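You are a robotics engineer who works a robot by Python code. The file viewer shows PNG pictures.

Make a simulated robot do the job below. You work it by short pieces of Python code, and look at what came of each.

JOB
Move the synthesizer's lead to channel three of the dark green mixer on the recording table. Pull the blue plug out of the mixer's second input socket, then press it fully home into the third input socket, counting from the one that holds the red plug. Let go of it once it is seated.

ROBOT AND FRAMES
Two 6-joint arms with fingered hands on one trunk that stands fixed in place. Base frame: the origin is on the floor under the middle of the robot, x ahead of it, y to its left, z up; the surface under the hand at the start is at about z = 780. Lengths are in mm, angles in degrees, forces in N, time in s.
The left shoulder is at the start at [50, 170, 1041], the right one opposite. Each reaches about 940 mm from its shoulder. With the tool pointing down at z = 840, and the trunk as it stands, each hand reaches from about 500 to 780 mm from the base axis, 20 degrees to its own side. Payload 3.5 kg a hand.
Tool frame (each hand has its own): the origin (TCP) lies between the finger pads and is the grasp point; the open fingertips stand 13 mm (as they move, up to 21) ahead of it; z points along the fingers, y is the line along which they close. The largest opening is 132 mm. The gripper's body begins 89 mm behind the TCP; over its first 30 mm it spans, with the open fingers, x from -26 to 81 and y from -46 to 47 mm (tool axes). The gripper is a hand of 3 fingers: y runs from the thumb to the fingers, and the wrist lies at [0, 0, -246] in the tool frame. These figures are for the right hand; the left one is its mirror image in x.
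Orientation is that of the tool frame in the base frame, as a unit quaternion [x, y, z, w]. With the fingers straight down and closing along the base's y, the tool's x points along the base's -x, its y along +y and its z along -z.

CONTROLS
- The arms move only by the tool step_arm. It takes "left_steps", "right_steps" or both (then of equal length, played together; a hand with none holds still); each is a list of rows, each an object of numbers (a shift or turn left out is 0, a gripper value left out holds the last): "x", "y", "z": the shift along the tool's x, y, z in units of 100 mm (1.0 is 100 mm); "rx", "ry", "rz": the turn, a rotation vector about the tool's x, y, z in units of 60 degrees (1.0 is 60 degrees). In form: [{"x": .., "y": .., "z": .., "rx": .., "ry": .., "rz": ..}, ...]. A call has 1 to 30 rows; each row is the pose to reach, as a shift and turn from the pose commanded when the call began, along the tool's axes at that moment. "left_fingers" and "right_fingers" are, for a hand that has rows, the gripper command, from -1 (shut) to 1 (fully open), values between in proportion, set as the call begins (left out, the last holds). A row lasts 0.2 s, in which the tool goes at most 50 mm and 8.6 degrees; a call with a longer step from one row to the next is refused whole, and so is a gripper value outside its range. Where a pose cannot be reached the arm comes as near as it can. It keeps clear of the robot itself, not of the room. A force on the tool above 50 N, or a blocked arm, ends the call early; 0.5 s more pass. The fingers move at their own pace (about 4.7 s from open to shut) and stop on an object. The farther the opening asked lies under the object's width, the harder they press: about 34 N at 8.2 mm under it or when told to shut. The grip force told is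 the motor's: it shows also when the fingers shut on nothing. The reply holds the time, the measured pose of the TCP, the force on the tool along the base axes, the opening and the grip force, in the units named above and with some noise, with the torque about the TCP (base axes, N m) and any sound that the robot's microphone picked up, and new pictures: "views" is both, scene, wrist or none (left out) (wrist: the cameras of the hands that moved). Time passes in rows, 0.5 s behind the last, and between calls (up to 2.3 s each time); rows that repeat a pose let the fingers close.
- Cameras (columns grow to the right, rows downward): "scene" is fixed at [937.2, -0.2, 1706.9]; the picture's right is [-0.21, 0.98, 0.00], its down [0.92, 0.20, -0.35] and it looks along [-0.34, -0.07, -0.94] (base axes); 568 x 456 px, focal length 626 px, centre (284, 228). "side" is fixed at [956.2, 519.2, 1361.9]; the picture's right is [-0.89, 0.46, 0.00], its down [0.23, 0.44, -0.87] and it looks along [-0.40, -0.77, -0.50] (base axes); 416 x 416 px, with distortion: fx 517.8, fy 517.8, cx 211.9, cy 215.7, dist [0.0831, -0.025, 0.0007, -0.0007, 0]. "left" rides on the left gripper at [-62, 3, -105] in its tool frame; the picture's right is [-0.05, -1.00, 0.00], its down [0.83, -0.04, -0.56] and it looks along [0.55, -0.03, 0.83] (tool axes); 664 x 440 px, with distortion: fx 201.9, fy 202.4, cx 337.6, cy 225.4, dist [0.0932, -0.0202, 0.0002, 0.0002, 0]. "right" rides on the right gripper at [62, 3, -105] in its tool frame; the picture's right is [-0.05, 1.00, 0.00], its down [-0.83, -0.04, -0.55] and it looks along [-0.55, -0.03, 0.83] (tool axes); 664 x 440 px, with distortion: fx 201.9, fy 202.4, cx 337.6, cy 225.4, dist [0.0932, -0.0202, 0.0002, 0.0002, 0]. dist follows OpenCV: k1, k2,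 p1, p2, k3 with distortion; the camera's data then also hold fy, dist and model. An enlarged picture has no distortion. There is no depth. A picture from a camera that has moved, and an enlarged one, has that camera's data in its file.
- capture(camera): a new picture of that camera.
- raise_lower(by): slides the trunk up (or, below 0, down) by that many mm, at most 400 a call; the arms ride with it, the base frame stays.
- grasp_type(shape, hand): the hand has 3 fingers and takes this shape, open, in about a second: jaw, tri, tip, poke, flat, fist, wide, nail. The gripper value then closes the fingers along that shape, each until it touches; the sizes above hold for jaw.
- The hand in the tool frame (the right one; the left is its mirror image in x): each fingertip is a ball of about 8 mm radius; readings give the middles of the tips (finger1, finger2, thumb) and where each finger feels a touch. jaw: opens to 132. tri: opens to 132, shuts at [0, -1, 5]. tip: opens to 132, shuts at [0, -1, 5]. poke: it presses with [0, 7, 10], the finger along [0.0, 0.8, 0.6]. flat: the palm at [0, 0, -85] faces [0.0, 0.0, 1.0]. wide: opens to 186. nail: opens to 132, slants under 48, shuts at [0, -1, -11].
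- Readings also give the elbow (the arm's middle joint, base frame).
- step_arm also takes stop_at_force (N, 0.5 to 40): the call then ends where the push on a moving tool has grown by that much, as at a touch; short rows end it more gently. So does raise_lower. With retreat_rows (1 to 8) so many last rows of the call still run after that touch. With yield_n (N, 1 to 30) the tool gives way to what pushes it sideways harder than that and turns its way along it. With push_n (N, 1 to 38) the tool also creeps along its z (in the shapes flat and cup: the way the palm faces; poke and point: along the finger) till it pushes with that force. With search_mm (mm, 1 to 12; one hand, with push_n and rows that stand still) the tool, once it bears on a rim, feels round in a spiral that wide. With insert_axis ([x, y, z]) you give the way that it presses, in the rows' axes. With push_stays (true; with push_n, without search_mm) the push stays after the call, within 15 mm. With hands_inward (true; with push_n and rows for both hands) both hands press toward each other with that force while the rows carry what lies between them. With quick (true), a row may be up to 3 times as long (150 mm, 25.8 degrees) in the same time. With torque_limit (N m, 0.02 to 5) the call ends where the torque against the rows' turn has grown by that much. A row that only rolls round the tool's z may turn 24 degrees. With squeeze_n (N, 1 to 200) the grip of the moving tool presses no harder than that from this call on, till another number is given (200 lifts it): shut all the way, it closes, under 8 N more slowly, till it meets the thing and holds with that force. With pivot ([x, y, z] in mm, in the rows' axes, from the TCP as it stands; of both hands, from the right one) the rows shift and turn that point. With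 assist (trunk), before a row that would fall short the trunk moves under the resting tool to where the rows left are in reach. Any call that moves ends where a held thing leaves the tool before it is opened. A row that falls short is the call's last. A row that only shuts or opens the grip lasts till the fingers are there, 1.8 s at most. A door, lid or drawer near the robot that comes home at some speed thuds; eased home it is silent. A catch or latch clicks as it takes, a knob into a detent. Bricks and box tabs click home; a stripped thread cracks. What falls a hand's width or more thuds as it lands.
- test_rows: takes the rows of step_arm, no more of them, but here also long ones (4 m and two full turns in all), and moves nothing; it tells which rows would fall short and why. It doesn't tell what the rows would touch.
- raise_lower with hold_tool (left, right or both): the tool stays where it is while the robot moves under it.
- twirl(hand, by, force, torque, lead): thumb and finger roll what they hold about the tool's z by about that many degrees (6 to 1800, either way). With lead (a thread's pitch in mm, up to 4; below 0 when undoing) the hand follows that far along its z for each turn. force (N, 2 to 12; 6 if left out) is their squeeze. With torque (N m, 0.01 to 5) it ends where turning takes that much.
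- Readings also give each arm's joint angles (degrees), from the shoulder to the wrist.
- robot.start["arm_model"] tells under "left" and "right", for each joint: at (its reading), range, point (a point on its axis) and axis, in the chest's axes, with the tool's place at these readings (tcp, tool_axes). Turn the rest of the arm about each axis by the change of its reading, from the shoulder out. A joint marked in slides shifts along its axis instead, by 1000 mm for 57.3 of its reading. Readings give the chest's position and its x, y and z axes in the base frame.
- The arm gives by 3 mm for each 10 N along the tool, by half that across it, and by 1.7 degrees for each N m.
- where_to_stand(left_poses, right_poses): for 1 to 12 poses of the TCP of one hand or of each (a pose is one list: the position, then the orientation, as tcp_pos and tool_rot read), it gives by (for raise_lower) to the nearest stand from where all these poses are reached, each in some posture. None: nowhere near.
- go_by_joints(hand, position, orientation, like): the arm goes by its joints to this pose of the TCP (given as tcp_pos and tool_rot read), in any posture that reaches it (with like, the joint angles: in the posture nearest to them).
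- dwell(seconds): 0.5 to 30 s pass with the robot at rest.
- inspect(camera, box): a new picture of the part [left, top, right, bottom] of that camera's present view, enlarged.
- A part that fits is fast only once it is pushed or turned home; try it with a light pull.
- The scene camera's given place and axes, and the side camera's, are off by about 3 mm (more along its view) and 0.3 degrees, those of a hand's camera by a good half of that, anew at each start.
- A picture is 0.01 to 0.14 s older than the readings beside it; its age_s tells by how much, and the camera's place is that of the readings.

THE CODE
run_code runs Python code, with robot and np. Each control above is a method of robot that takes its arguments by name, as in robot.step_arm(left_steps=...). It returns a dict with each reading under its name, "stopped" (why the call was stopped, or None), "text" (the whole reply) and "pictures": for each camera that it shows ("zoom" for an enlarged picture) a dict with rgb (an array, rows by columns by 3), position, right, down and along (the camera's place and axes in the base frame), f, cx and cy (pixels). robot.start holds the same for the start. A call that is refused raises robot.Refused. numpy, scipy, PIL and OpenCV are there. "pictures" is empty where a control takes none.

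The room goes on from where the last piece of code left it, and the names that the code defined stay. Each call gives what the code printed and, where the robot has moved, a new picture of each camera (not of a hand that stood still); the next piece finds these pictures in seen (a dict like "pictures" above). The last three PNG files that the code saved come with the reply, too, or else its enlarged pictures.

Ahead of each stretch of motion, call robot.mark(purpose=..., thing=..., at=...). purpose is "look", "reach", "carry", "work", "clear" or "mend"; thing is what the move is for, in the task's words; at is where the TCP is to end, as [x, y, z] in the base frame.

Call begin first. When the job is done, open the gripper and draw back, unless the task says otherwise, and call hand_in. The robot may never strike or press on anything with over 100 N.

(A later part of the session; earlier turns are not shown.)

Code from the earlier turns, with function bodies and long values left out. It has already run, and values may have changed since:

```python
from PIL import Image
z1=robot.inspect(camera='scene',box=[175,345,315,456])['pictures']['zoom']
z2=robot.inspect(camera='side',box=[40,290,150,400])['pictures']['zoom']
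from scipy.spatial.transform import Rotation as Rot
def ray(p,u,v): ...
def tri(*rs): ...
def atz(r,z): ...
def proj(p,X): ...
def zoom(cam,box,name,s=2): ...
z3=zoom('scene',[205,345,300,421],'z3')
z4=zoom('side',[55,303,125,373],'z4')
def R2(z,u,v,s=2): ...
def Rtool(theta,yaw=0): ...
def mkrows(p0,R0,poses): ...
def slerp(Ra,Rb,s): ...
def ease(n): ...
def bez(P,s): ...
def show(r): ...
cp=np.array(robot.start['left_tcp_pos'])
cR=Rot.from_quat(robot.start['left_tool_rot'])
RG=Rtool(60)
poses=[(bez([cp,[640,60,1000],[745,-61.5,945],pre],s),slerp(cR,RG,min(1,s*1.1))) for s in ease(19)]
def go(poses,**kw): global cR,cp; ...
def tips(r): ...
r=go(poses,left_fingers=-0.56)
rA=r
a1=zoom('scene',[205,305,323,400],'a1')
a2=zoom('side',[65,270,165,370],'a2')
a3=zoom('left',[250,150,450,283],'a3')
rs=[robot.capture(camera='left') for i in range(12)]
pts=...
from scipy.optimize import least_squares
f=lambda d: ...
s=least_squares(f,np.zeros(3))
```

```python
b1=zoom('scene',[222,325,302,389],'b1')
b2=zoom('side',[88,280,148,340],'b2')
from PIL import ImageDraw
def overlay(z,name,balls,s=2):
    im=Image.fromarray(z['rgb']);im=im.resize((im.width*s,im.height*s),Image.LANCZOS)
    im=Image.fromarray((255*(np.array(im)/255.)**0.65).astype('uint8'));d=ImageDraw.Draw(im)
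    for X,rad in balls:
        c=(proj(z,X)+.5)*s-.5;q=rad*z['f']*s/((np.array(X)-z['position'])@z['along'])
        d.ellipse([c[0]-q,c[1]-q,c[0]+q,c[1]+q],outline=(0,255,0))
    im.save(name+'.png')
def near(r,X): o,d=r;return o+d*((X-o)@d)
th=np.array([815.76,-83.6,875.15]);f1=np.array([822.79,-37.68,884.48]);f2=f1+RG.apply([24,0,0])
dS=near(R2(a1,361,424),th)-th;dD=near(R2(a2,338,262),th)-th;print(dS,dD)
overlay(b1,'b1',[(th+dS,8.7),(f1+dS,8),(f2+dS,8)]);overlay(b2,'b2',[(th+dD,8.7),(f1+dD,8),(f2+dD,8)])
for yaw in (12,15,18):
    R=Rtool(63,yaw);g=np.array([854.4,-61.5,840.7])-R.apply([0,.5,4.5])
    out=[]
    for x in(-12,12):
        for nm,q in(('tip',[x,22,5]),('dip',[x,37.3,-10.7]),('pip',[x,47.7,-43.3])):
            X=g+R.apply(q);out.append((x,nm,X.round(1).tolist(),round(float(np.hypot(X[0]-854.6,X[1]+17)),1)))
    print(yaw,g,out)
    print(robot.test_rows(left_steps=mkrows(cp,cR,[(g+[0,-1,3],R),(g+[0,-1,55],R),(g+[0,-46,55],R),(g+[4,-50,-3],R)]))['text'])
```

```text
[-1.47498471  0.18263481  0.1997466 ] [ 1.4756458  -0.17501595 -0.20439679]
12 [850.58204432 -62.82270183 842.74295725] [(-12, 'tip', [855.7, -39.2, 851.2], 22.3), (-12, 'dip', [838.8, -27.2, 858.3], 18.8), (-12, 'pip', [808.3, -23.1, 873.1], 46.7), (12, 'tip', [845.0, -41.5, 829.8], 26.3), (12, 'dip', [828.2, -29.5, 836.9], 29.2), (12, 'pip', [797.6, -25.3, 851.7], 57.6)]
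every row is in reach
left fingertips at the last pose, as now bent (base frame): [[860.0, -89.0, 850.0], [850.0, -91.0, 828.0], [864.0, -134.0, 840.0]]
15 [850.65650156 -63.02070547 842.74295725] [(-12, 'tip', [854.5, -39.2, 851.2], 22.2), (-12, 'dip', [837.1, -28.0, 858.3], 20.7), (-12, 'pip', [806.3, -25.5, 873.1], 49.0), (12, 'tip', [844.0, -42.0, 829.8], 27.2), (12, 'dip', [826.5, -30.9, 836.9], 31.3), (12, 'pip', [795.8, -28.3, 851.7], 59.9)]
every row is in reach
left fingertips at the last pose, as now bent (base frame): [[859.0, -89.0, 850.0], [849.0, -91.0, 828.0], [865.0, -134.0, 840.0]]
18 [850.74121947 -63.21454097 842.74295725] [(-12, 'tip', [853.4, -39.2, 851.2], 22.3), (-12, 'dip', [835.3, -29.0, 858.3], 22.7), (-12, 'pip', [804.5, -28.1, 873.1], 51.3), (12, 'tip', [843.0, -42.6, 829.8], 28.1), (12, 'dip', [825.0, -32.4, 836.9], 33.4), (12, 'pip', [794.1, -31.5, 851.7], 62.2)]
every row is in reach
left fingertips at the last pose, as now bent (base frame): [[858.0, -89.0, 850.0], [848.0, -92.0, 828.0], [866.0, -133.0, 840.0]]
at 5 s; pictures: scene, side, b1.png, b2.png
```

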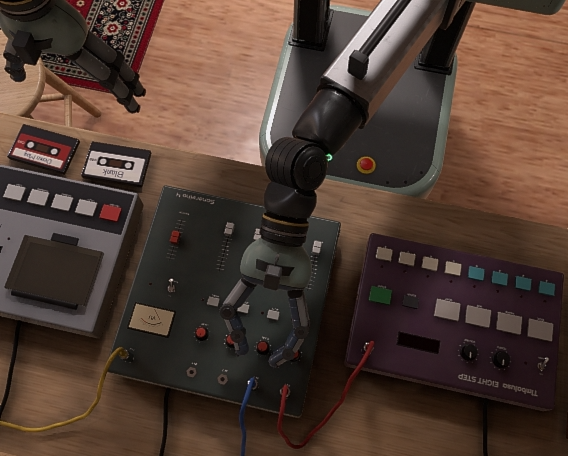

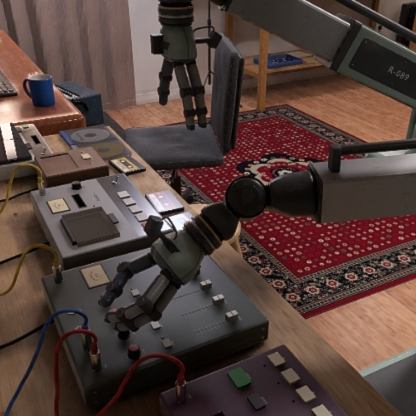

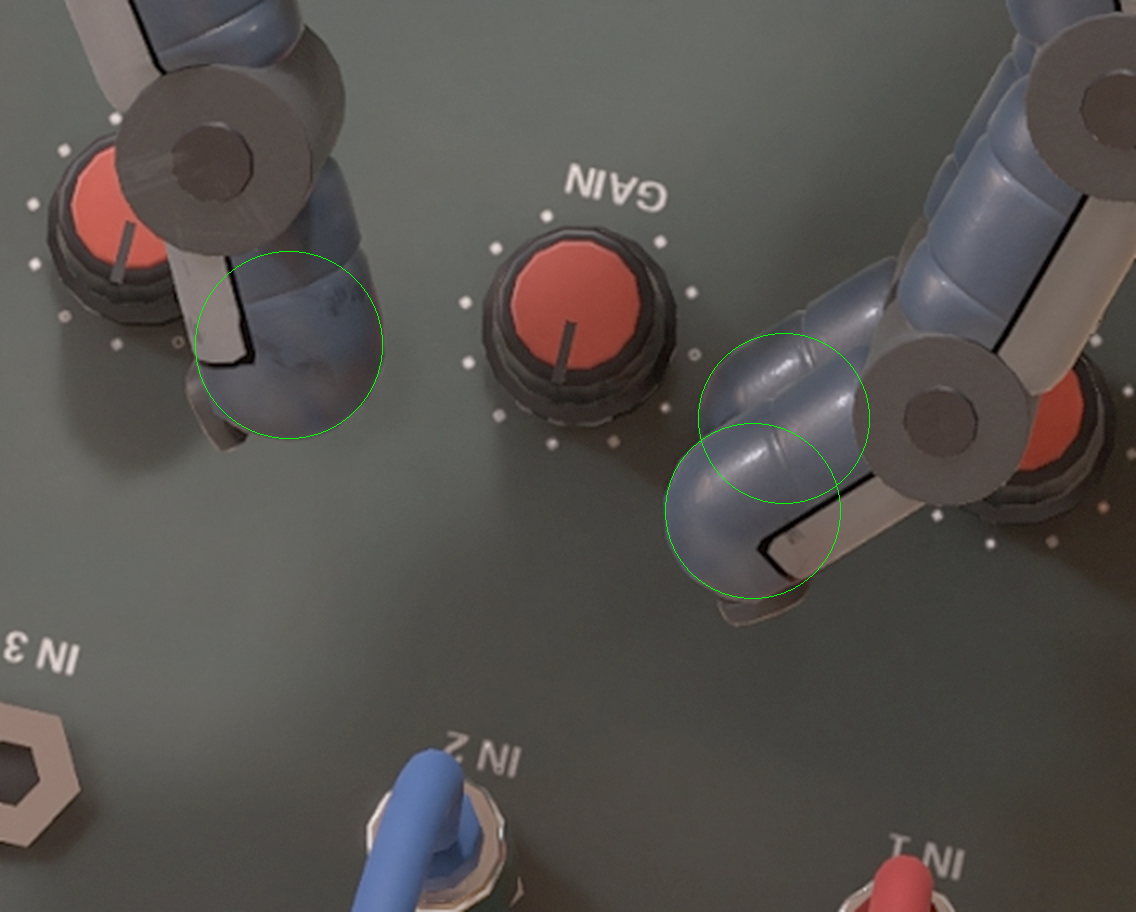

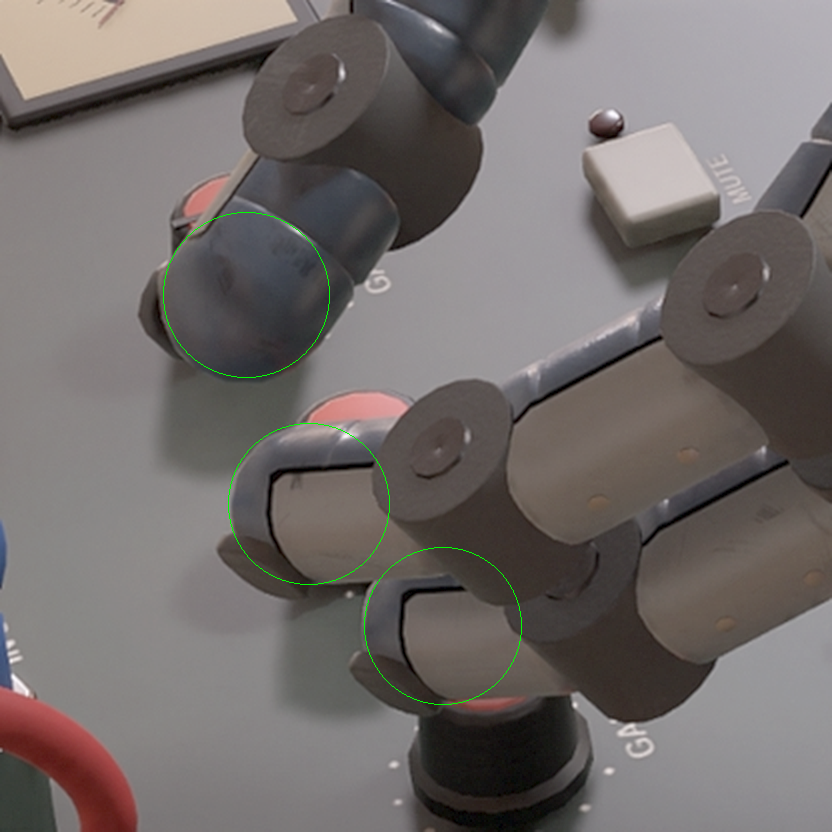

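```python
OFF=np.array([-0.4,-1.3,3.1])
RG2=Rtool(63,14)
gF=np.array([854.4,-61.5,840.9])-RG2.apply([0,.5,4.5])
g=gF+OFF
robot.mark(purpose='reach',thing='blue plug',at=g.round(1).tolist())
p0,R0=cp.copy(),cR
poses=[(bez([p0,g+[-14,-1.5,18],g],s),slerp(R0,RG2,min(1,s*1.25))) for s in ease(9)]
r=go(poses,stop_at_force=6)
print(r['stopped'],tips(r))
c1=zoom('scene',[205,345,300,421],'c1')
c2=zoom('side',[60,300,140,380],'c2')
c3=zoom('left',[250,150,450,283],'c3')
```

```text
clock: 7.8
left_tcp_pos: [851.2, -64.6, 847.8]
left_tool_rot: [-0.104, 0.847, 0.066, 0.517]
left_contact_force: [0.7, -0.3, -1.0]
left_wrist_torque: [0.0, 0.03, -0.05]
left_width: 28.4
left_finger_force: 0.0
left_shape: jaw
left_fingertips: [[-12.0, 21.4, 5.6], [12.0, 21.6, 4.4], [0.6, -22.9, 3.9]]
left_joint angles: [-26.0, 83.1, 0.0, 13.8, -57.3, -43.2, 159.6]
left_elbow: [547.4, -74.2, 976.1]
left joints allow a turn about the tool's z of: [330.0, -10.0]
trunk travel left (down, up): [-526.0, 184.0]
chest position: [-0.0, 0.3, 1040.0]
None [[856.1215638  -41.32562993 856.00986648]
 [844.38883055 -43.98564653 835.20728775]
 [859.89422525 -86.01426245 845.38757158]]
at 8 s; pictures: scene, left, side, c1.png, c2.png, c3.png
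```

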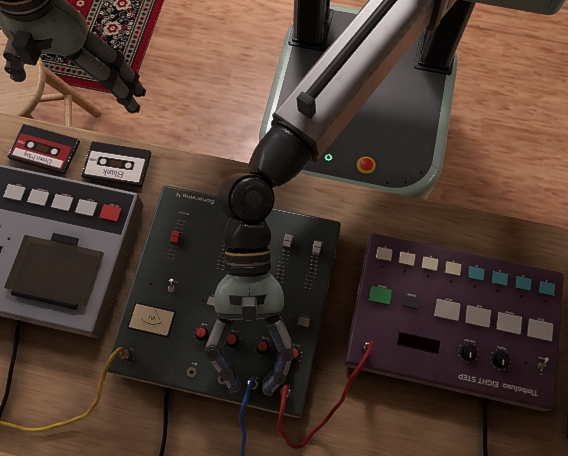

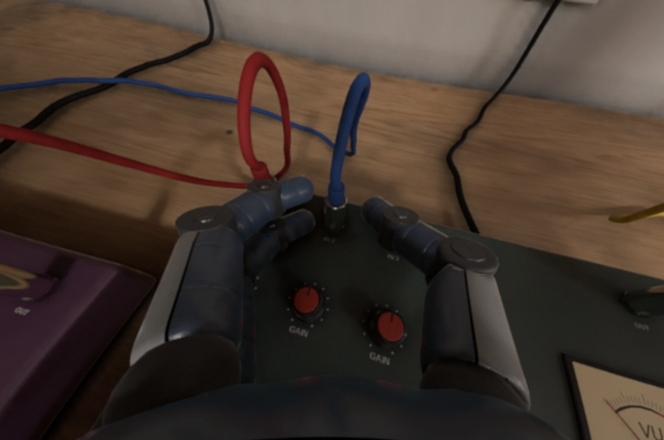

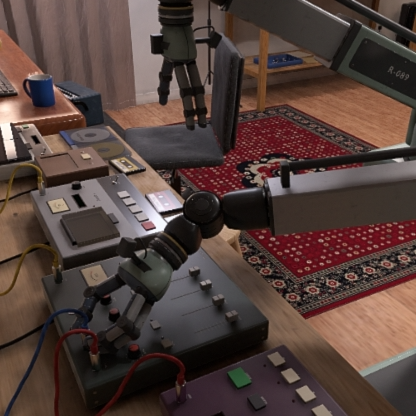

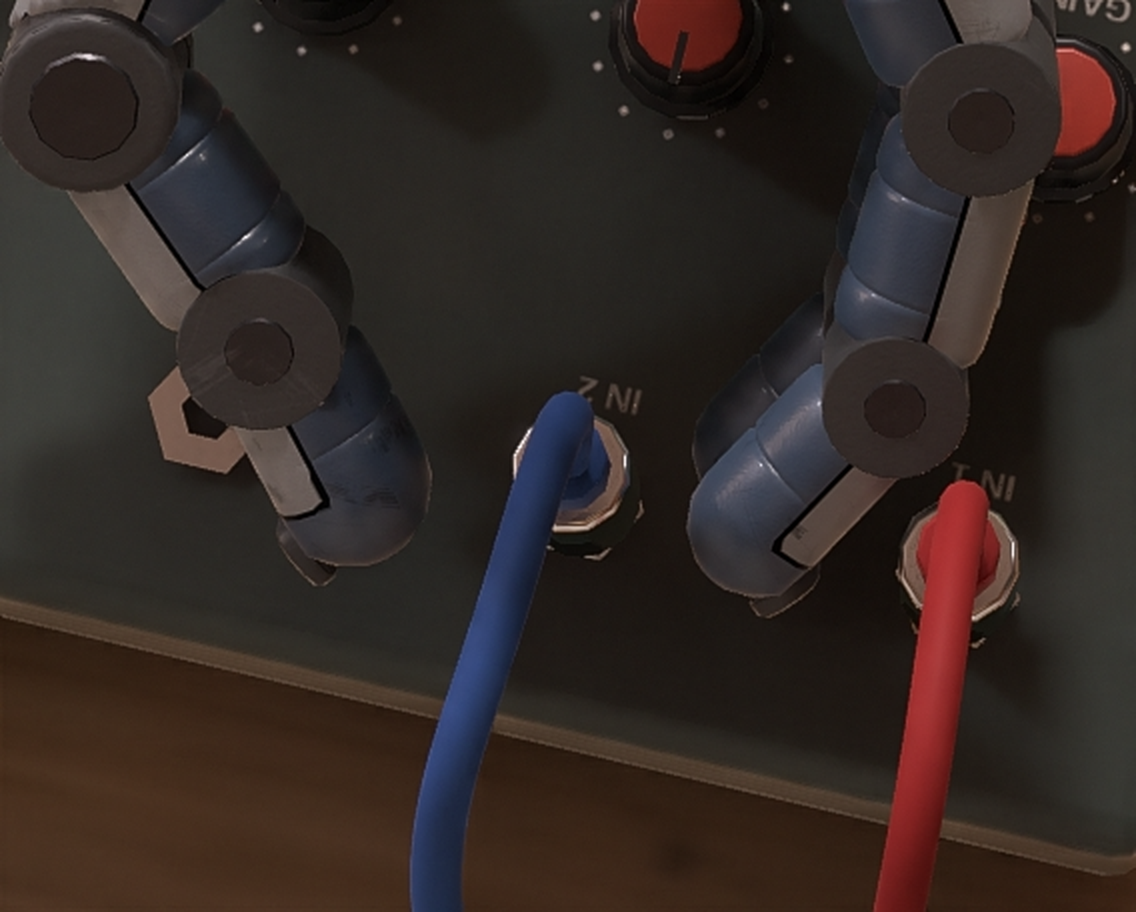

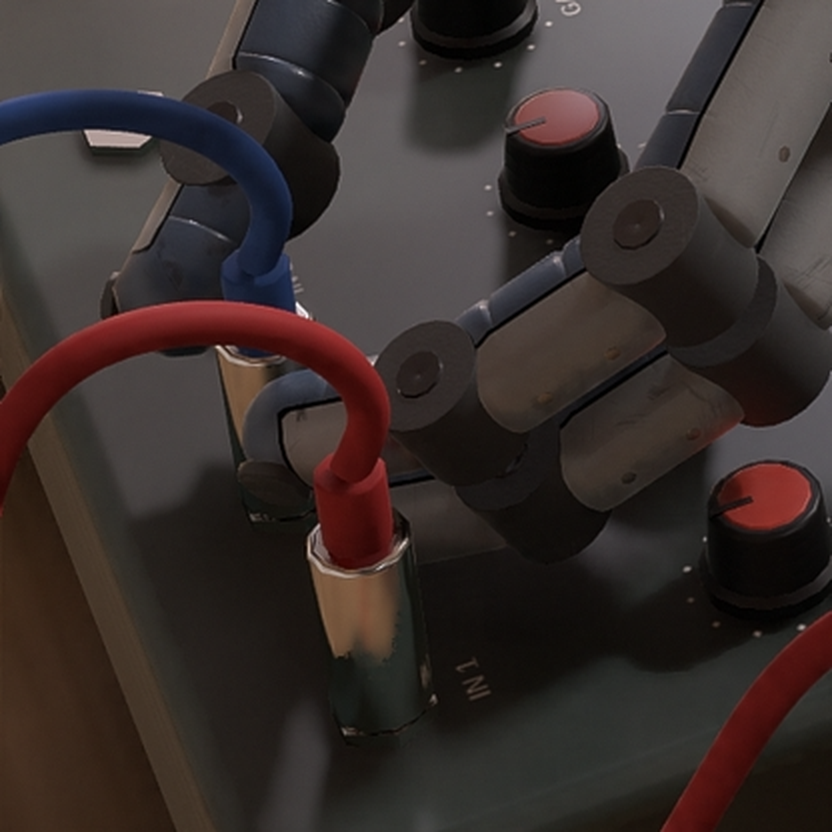

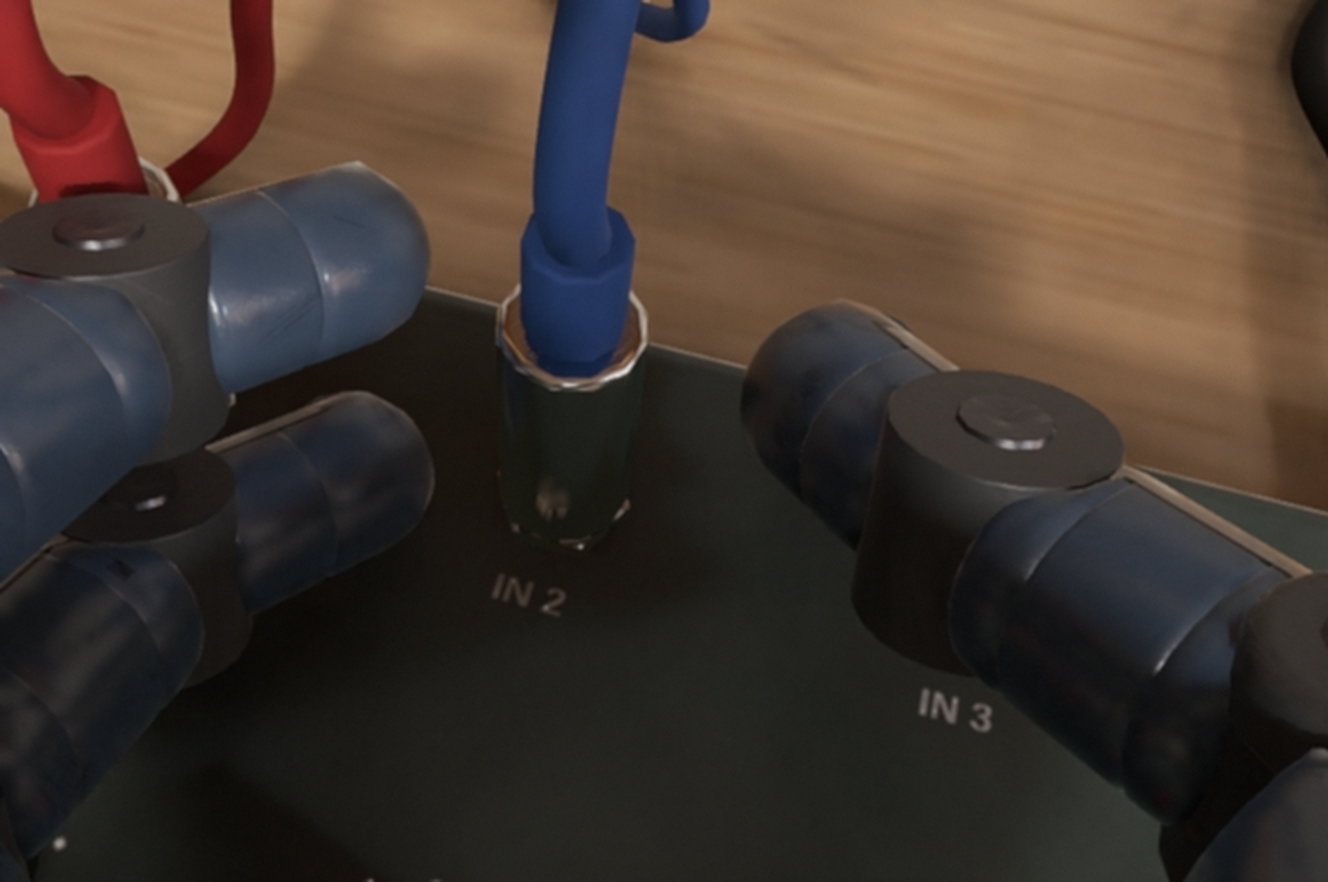

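```python
RA=Rot.from_quat(rA['left_tool_rot']);tA=np.array([812.4,-60.2,876.9])
capsA=np.array([tri(R2(a1,800,475),R2(a2,452,353))[0],tri(R2(a1,923,265),R2(a2,628,255))[0],tri(R2(a1,308,300),R2(a2,376,132))[0]])
capsT=RA.inv().apply(capsA-tA)
capsB=np.array([tri(R2(c1,895,409),R2(c2,419,374))[0],tri(R2(c1,981,120),R2(c2,637,222))[0],tri(R2(c1,259,351),R2(c2,212,124))[0]])
RB=Rot.from_quat(r['left_tool_rot'])
tB=capsB-RB.apply(capsT);print(tB,gF);tB=tB[:2].mean(0)
for nm,X in(('th',th),('f1',f1),('f2',f2)):
    Y=tB+RB.apply(RA.inv().apply(X-tA));print(nm,Y,Rot.from_euler('z',-14,degrees=True).apply(Y-[854.4,-61.5,0]))
print((RG2.inv()*RB).as_rotvec(degrees=True))
```

```text
[[851.27334333 -63.69030833 843.28233586]
 [851.115125   -63.77705527 843.323539  ]
 [851.4130989  -63.92652603 843.07198179]] [850.63053175 -62.95514081 842.94295725]
th [860.32748705 -85.5477759  841.67779426] [-6.62681735e-02 -2.47674431e+01  8.41677794e+02]
f1 [855.29793879 -39.45758072 851.45090801] [  6.20381003  21.17043417 851.45090801]
f2 [844.70452231 -42.11987536 830.08056139] [ -4.71900407  21.15000046 830.08056139]
[-0.24452331  0.17105023  0.14964705]
at 8 s; pictures: none, as the robot has not moved
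```

```python
g2=cp+Rot.from_euler('z',14,degrees=True).apply([-0.4,0.9,-0.4])
r=go([(g2,RG2)]*4,left_fingers=-1)
print(r['stopped'],tips(r))
d1=zoom('scene',[205,345,300,421],'c1')
d2=zoom('side',[60,300,140,380],'c2')
d3=zoom('left',[250,150,450,283],'c3')
rG=r
```

```text
clock: 9.2
left_tcp_pos: [852.7, -64.5, 846.7]
left_tool_rot: [-0.104, 0.847, 0.065, 0.517]
left_contact_force: [1.6, -0.1, 0.2]
left_mean force: [-0.03, 0.46, 0.13]
left_wrist_torque: [-0.01, 0.1, 0.06]
left_width: 8.0
left_finger_force: 34.8
left_shape: jaw
left_fingertips: [[-12.1, 11.1, 4.6], [11.2, 11.7, 5.0], [-0.4, -10.4, 2.4]]
left_touch: [[-10.1, 6.8, 3.1], [10.2, 7.5, 6.8], [0.2, -4.9, 2.7]]
left_joint angles: [-26.0, 83.1, 0.0, 13.8, -57.2, -43.2, 159.5]
left_elbow: [547.4, -74.2, 976.1]
left joints allow a turn about the tool's z of: [330.0, -10.0]
trunk travel left (down, up): [-526.0, 184.0]
chest position: [0.2, 0.3, 1040.0]
None [[859.3333264  -51.41373158 855.39071688]
 [849.19533428 -53.284275   834.48301057]
 [857.47934061 -74.02098098 845.93265092]]
at 9 s; pictures: scene, left, side, c1.png, c2.png, c3.png
```

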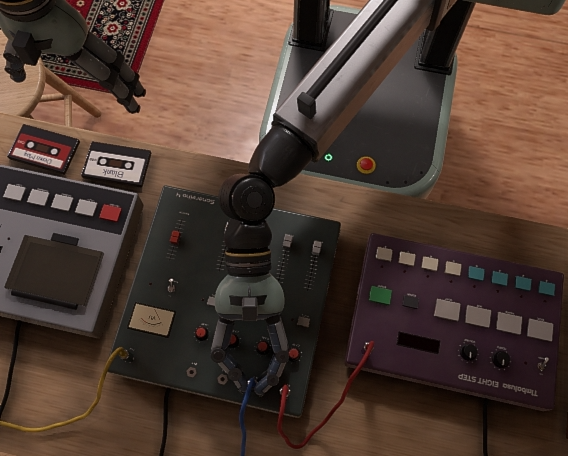

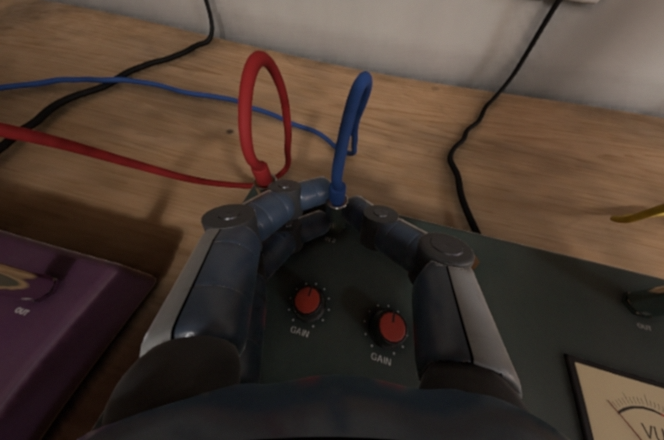

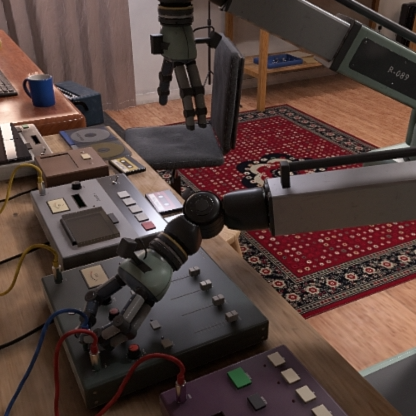

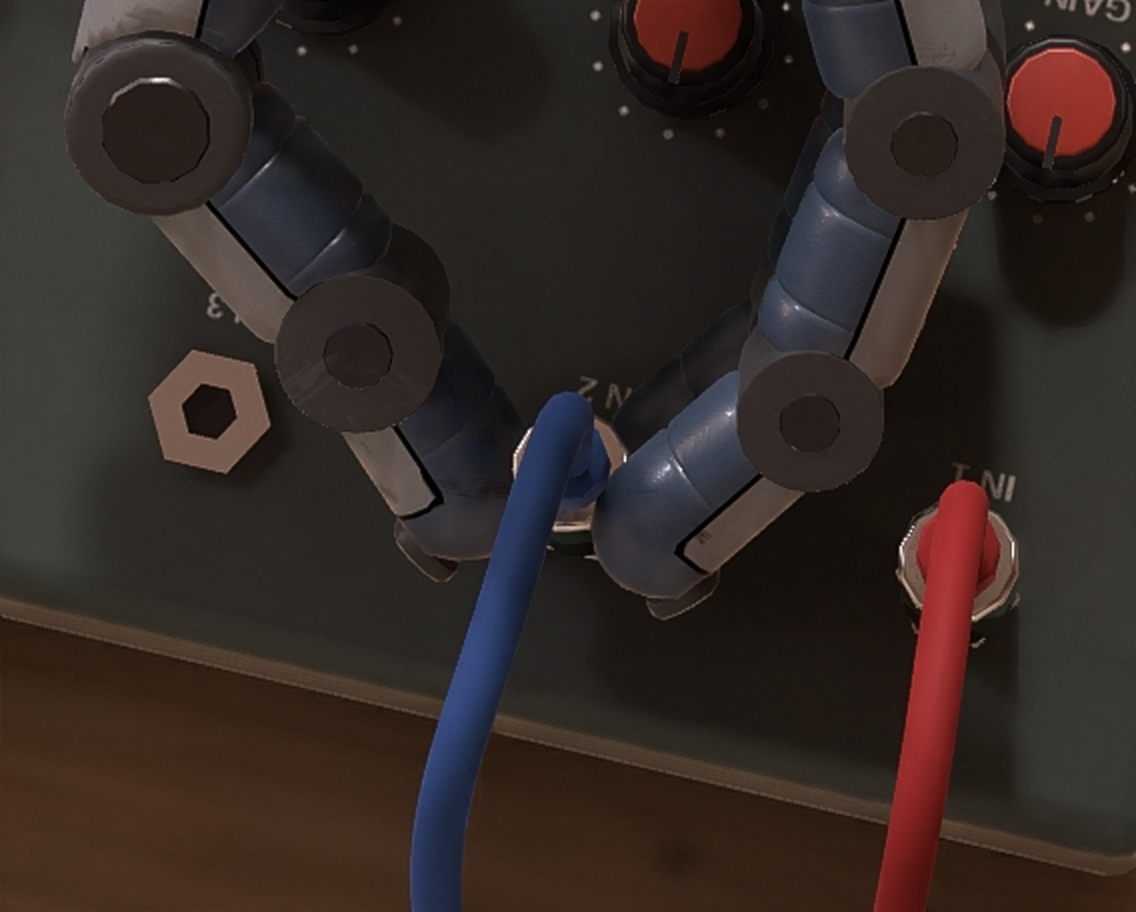

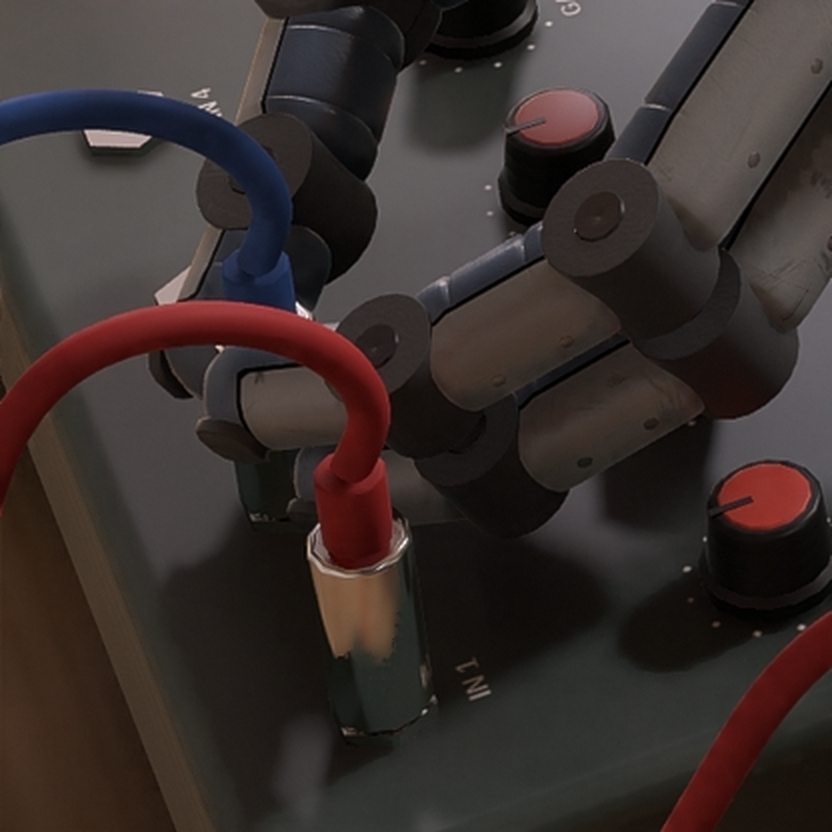

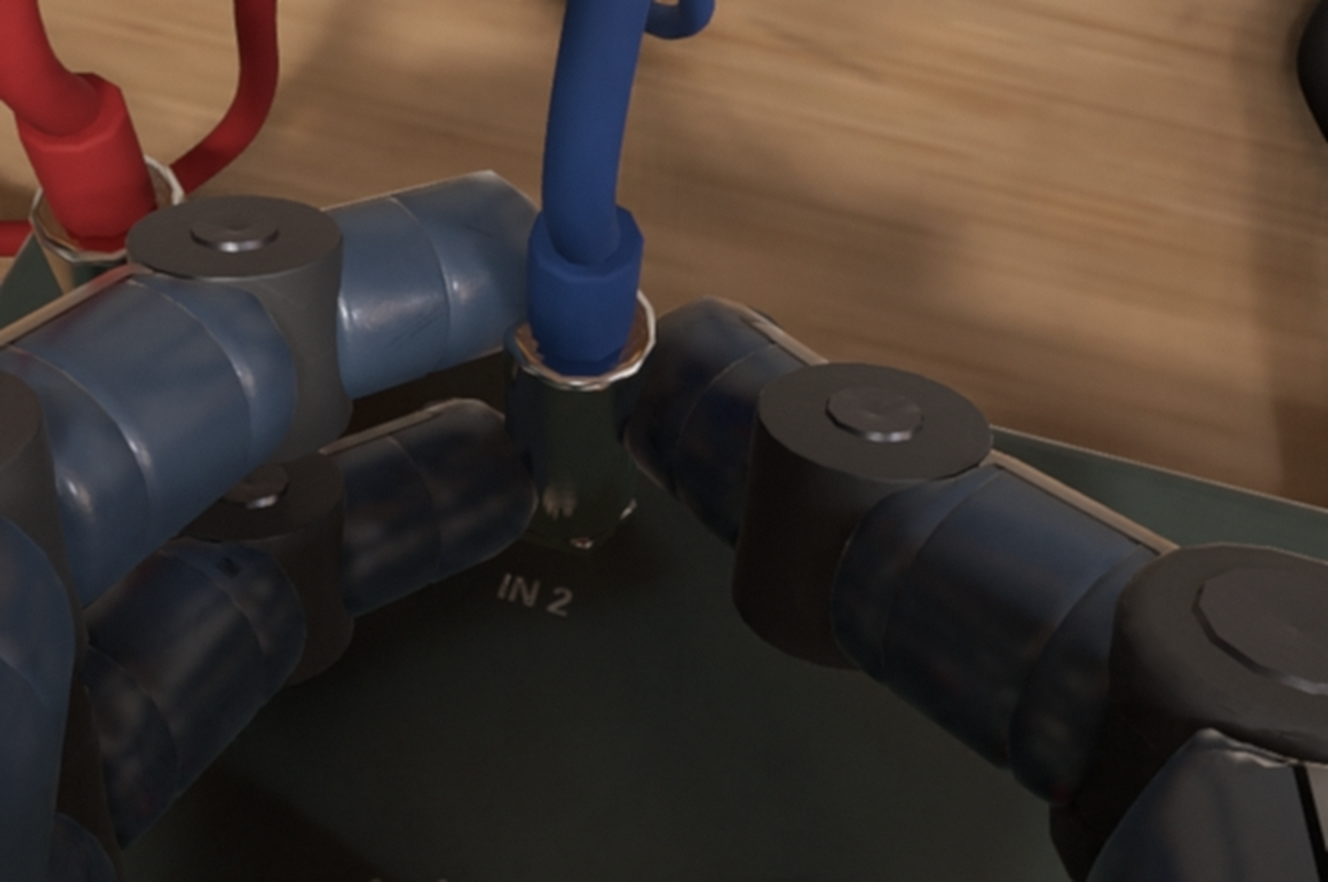

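```python
gSeat=cp.copy()
up=gSeat+[0,0,40]
robot.mark(purpose='work',thing='blue plug: pull out of the second input socket',at=up.round(1).tolist())
r=go([(gSeat+[0,0,h],RG2) for h in (1.5,4,7,11,16,21,26,31,36,40)],stop_at_force=32)
print(r['stopped'],tips(r))
e1=zoom('scene',[205,345,300,421],'c1')
e2=zoom('side',[50,280,140,370],'c2')
e3=zoom('left',[250,150,450,283],'c3')
```

```text
clock: 11.7
left_tcp_pos: [849.8, -63.9, 886.7]
left_tool_rot: [-0.105, 0.846, 0.066, 0.518]
left_contact_force: [-0.6, -0.4, 0.1]
left_wrist_torque: [0.01, 0.01, 0.01]
left_width: 9.3
left_finger_force: 34.1
left_shape: jaw
left_fingertips: [[-12.1, 11.1, 4.6], [11.2, 11.7, 5.0], [-0.4, -9.7, 3.2]]
left_touch: [[-10.1, 6.3, 1.7], [9.8, 7.4, 7.3], [0.3, -4.8, 3.3]]
left_joint angles: [-26.1, 86.5, 0.0, 13.4, -54.3, -45.1, 155.5]
left_elbow: [547.2, -74.3, 1005.9]
left joints allow a turn about the tool's z of: [320.0, -10.0]
trunk travel left (down, up): [-526.0, 184.0]
chest position: [-0.0, 0.3, 1040.0]
heard: pop
None [[856.37349635 -50.80388685 895.42129383]
 [846.29623252 -52.68191523 874.48491967]
 [855.12622949 -72.55184172 885.57442709]]
at 12 s; pictures: scene, left, side, c1.png, c2.png, c3.png
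```

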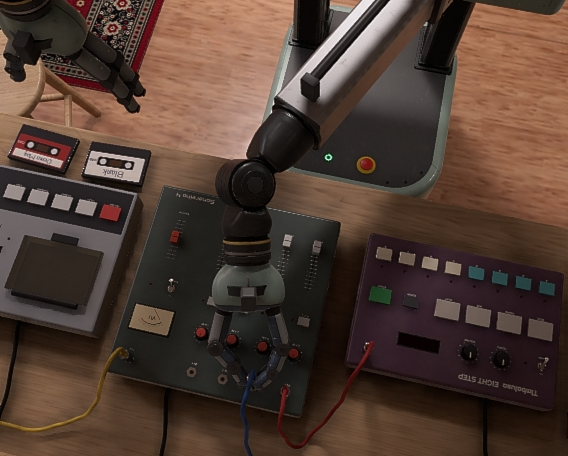

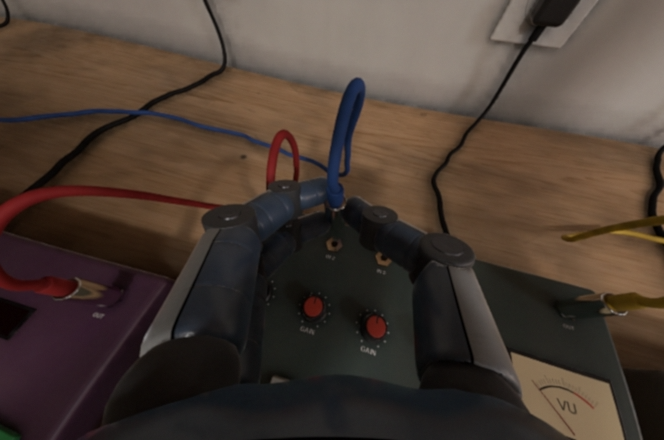

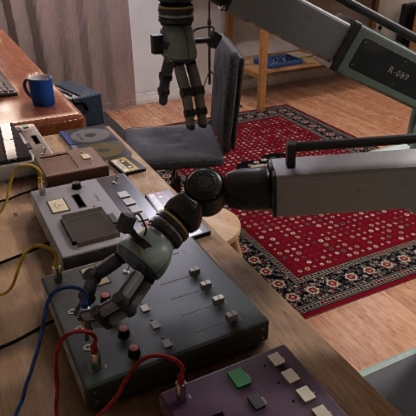

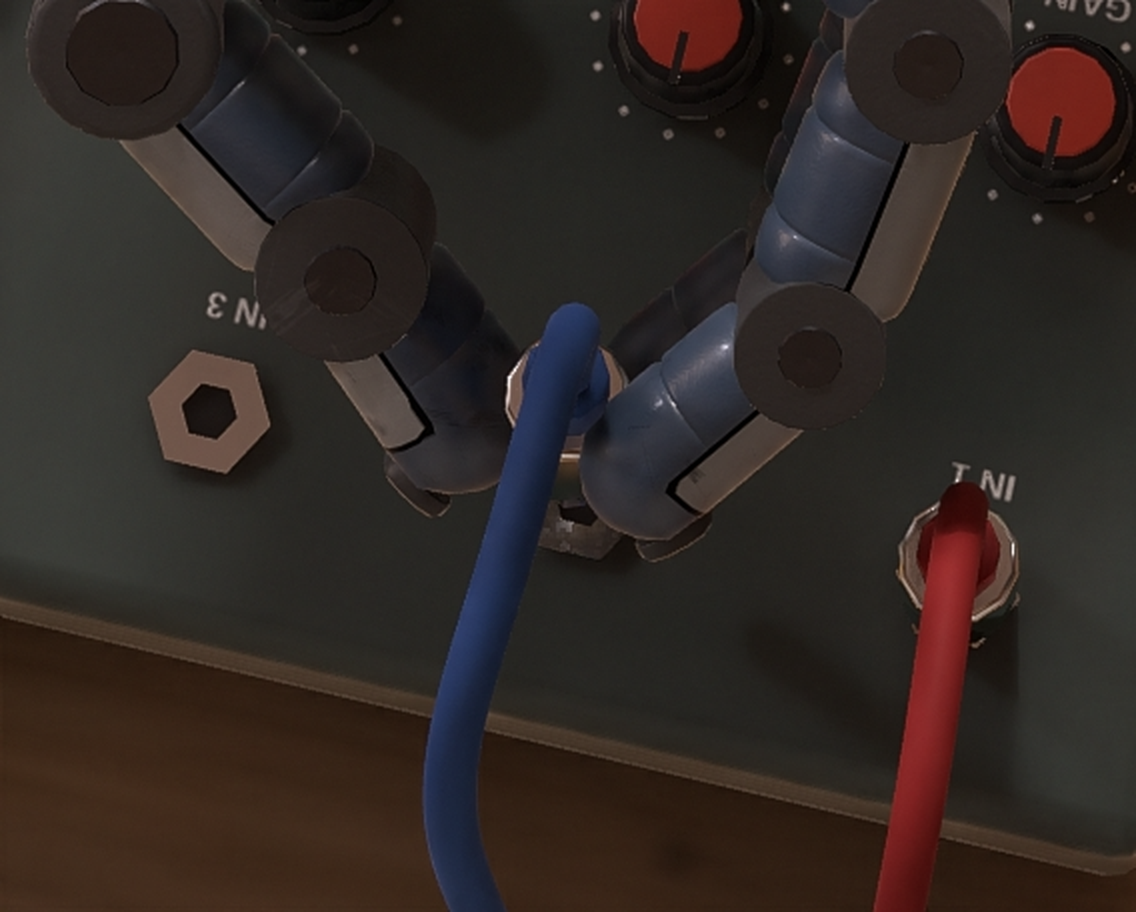

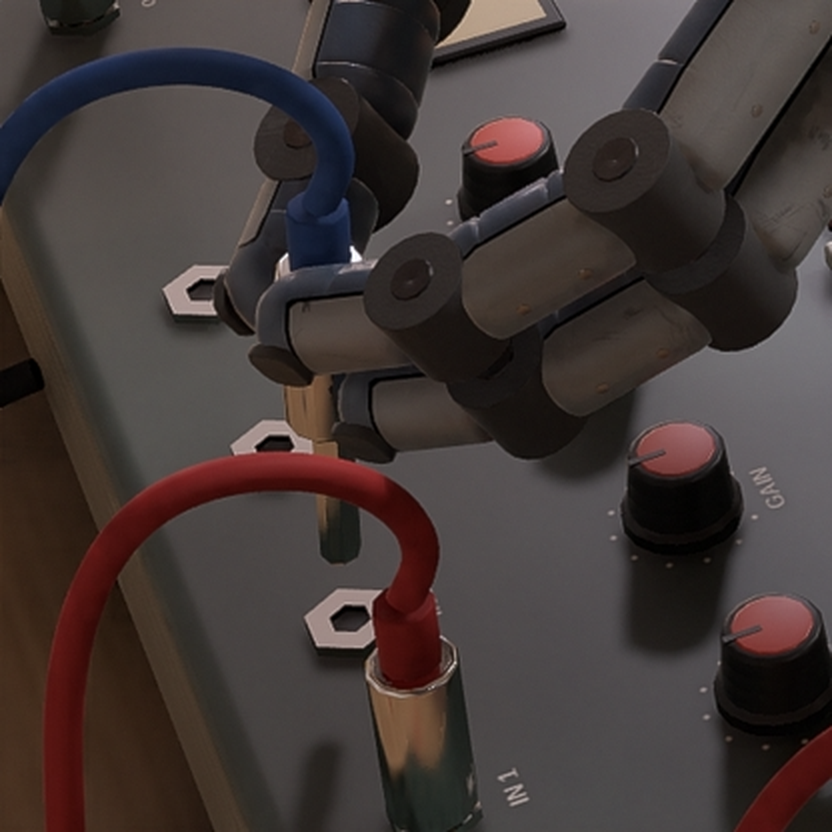

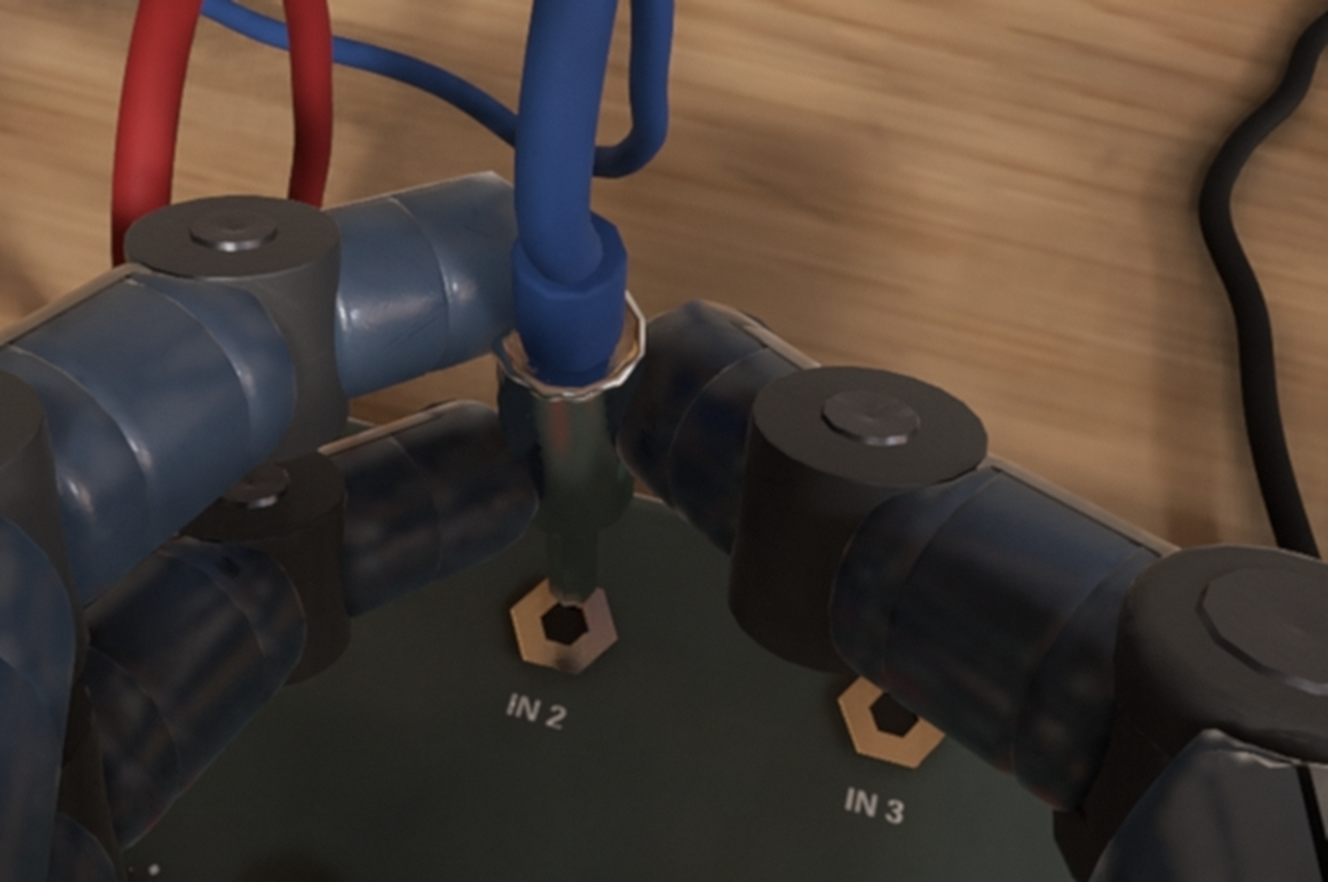

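```python
e4=zoom('side',[62,295,122,355],'c2')
e5=zoom('left',[290,175,410,275],'c3')
for n in('c2','c3'):
    im=np.array(Image.open(n+'.png'));Image.fromarray((255*(im/255.)**0.6).astype('uint8')).save(n+'.png')
print(e5['rgb'].shape)
```

```text
(441, 664, 3)
at 12 s; pictures: c2.png, c3.png
```

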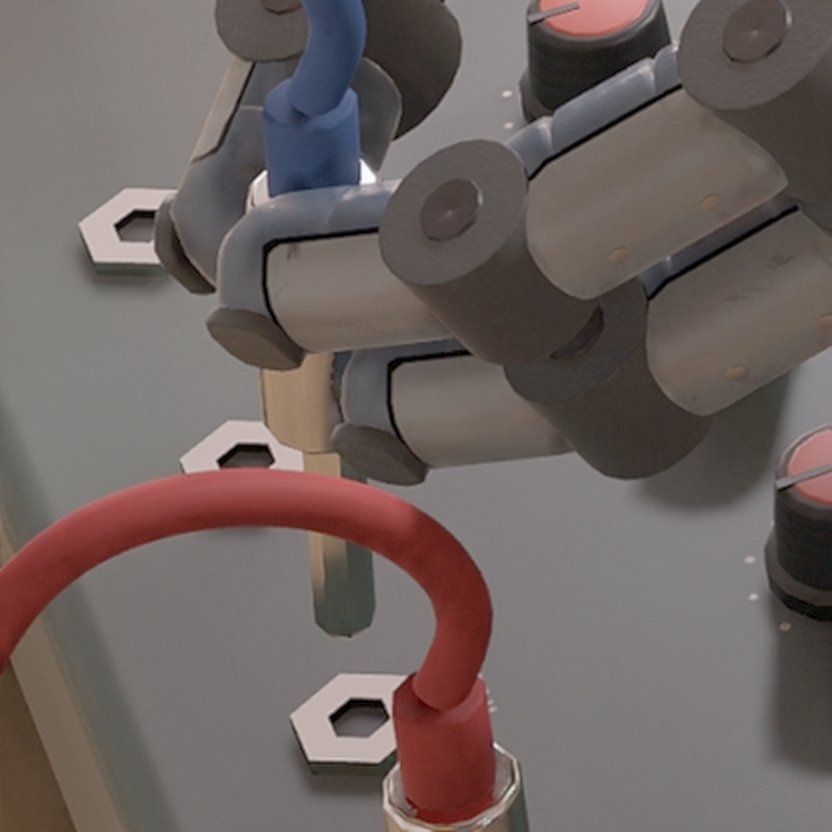

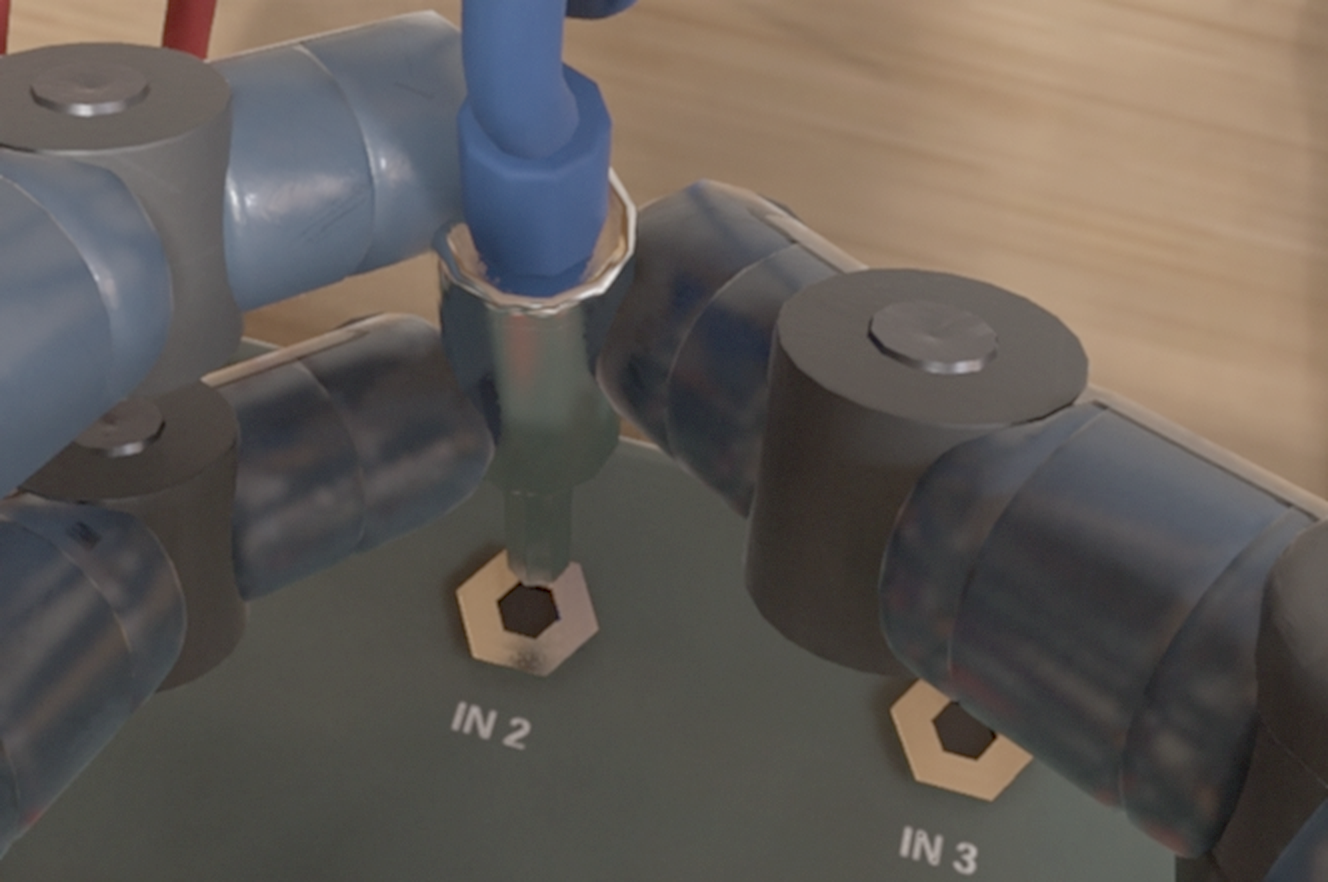

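```python
P2=np.array([854.3,-61.5,822.]);P3=np.array([854.08,-105.94,822.])
def shifted(z,uv,X):
    o,d=R2(z,*uv);s=X-near((o,d),X);q=dict(z);q['position']=z['position']+s;return q,s
E4,sD=shifted(e4,(360,718),P2);E5,sH=shifted(e5,(528,610),P2);E1,sS=shifted(e1,(209.5,411.5),P3)
print(sD,sH,sS)
print('in3 by hand',atz(R2(E5,964,730),822),'by side',atz(R2(E4,246,461),822))
tip,e=tri(R2(E4,344,609),R2(E5,539,553));print('tip',tip,e)
boot,e=tri(R2(E4,311,103),R2(E5,535,117));print('boot',boot,e)
bt,e=tri(R2(E1,566,398),R2(E5,535,228));print('barrel top',bt,e)
print('boot sc/side',tri(R2(E4,311,103),R2(E1,567,375)))
ax=(boot-tip)/np.linalg.norm(boot-tip);print(ax,np.degrees(np.arcsin(ax[:2])),np.linalg.norm(boot-tip))
print('barrel top at z',atz(R2(E1,566,398),890.5), 'seated',atz(R2(E1,570,472),851))
Z4=dict(z4);Z4['position']=z4['position']+sD
print('seated boot top',tri(R2(Z4,351,268),(P2,np.array([0,0,1.]))))
```

```text
[-1.55236096  0.2735853  -0.00587166] [-3.45838586  0.80067246 -1.42186502] [ 1.50482523 -0.11025797 -0.13076749]
in3 by hand [ 854.20729914 -106.15366866  822.        ] by side [ 854.37970459 -105.78245855  822.        ]
tip [854.00011011 -62.23479264 836.39930675] [0.05, 0.05]
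boot [850.09537045 -60.35203903 903.14610427] [0.29, 0.29]
barrel top [851.15498631 -60.79930549 890.98546219] [0.1, 0.1]
boot sc/side (array([849.98355436, -60.45392055, 902.80880238]), [0.14, 0.14])
[-0.05837779  0.0281481   0.99789765] [-3.34670374  1.61298026] 66.88741833860851
barrel top at z [851.13188456 -60.93589837 890.5       ] seated [854.66616786 -61.56655759 851.        ]
seated boot top (array([854.23517947, -61.48878909, 862.52145053]), [0.07, 0.07])
at 12 s; pictures: none, as the robot has not moved
```

```python
def align(a,b):
    v=np.cross(a,b);return Rot.from_rotvec(v/np.linalg.norm(v)*np.arcsin(np.linalg.norm(v)))
Rc=align(ax,[0,0,1.])
OFF2=g-tB
tcpF=cp-OFF2
RG3=Rc*RG2
hover=P3+[0,0,6]+Rc.apply(tcpF-tip)+OFF2
print(hover,cp)
p0,R0=cp.copy(),cR
poses=[(bez([p0,[hover[0],hover[1],p0[2]],hover],s),slerp(R0,RG3,s)) for s in ease(6)]
t=robot.test_rows(left_steps=mkrows(cp,cR,poses+[(hover+[0,0,-20],RG3),(hover+[2,-2,-38],RG3)]))['text'];print(t)
if t.startswith('every row'):
    robot.mark(purpose='carry',thing='blue plug to the third input socket',at=hover.round(1).tolist())
    r=go(poses)
    f1_=zoom('scene',[190,345,285,421],'c1')
    f4=zoom('side',[56,285,116,345],'c2')
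    f5=zoom('left',[290,175,410,275],'c3')
    for n in('c2','c3'):
        im=np.array(Image.open(n+'.png'));Image.fromarray((255*(im/255.)**0.6).astype('uint8')).save(n+'.png')
```

```text
[ 852.42457831 -108.49535911  877.3247185 ] [849.62468375 -63.47864341 885.64295725]
every row is in reach
left fingertips at the last pose, as now bent (base frame): [[862.0, -97.0, 849.0], [850.0, -98.0, 829.0], [860.0, -119.0, 839.0]]
clock: 13.3
left_tcp_pos: [853.7, -108.6, 879.0]
left_tool_rot: [-0.096, 0.859, 0.078, 0.497]
left_contact_force: [0.6, 0.2, -0.3]
left_wrist_torque: [0.02, 0.0, 0.02]
left_width: 9.1
left_finger_force: 34.2
left_shape: jaw
left_fingertips: [[-12.1, 11.1, 4.6], [11.2, 11.7, 5.0], [-0.4, -9.7, 3.2]]
left_touch: [[-10.2, 7.2, 3.0], [10.1, 7.9, 6.7], [0.4, -4.5, 3.4]]
left_joint angles: [-29.4, 86.8, 0.0, 15.2, -53.2, -49.9, 154.3]
left_elbow: [562.7, -116.9, 1007.6]
left joints allow a turn about the tool's z of: [320.0, -10.0]
trunk travel left (down, up): [-526.0, 184.0]
chest position: [-0.0, 0.2, 1040.0]
at 13 s; pictures: scene, left, side, c1.png, c2.png, c3.png
```

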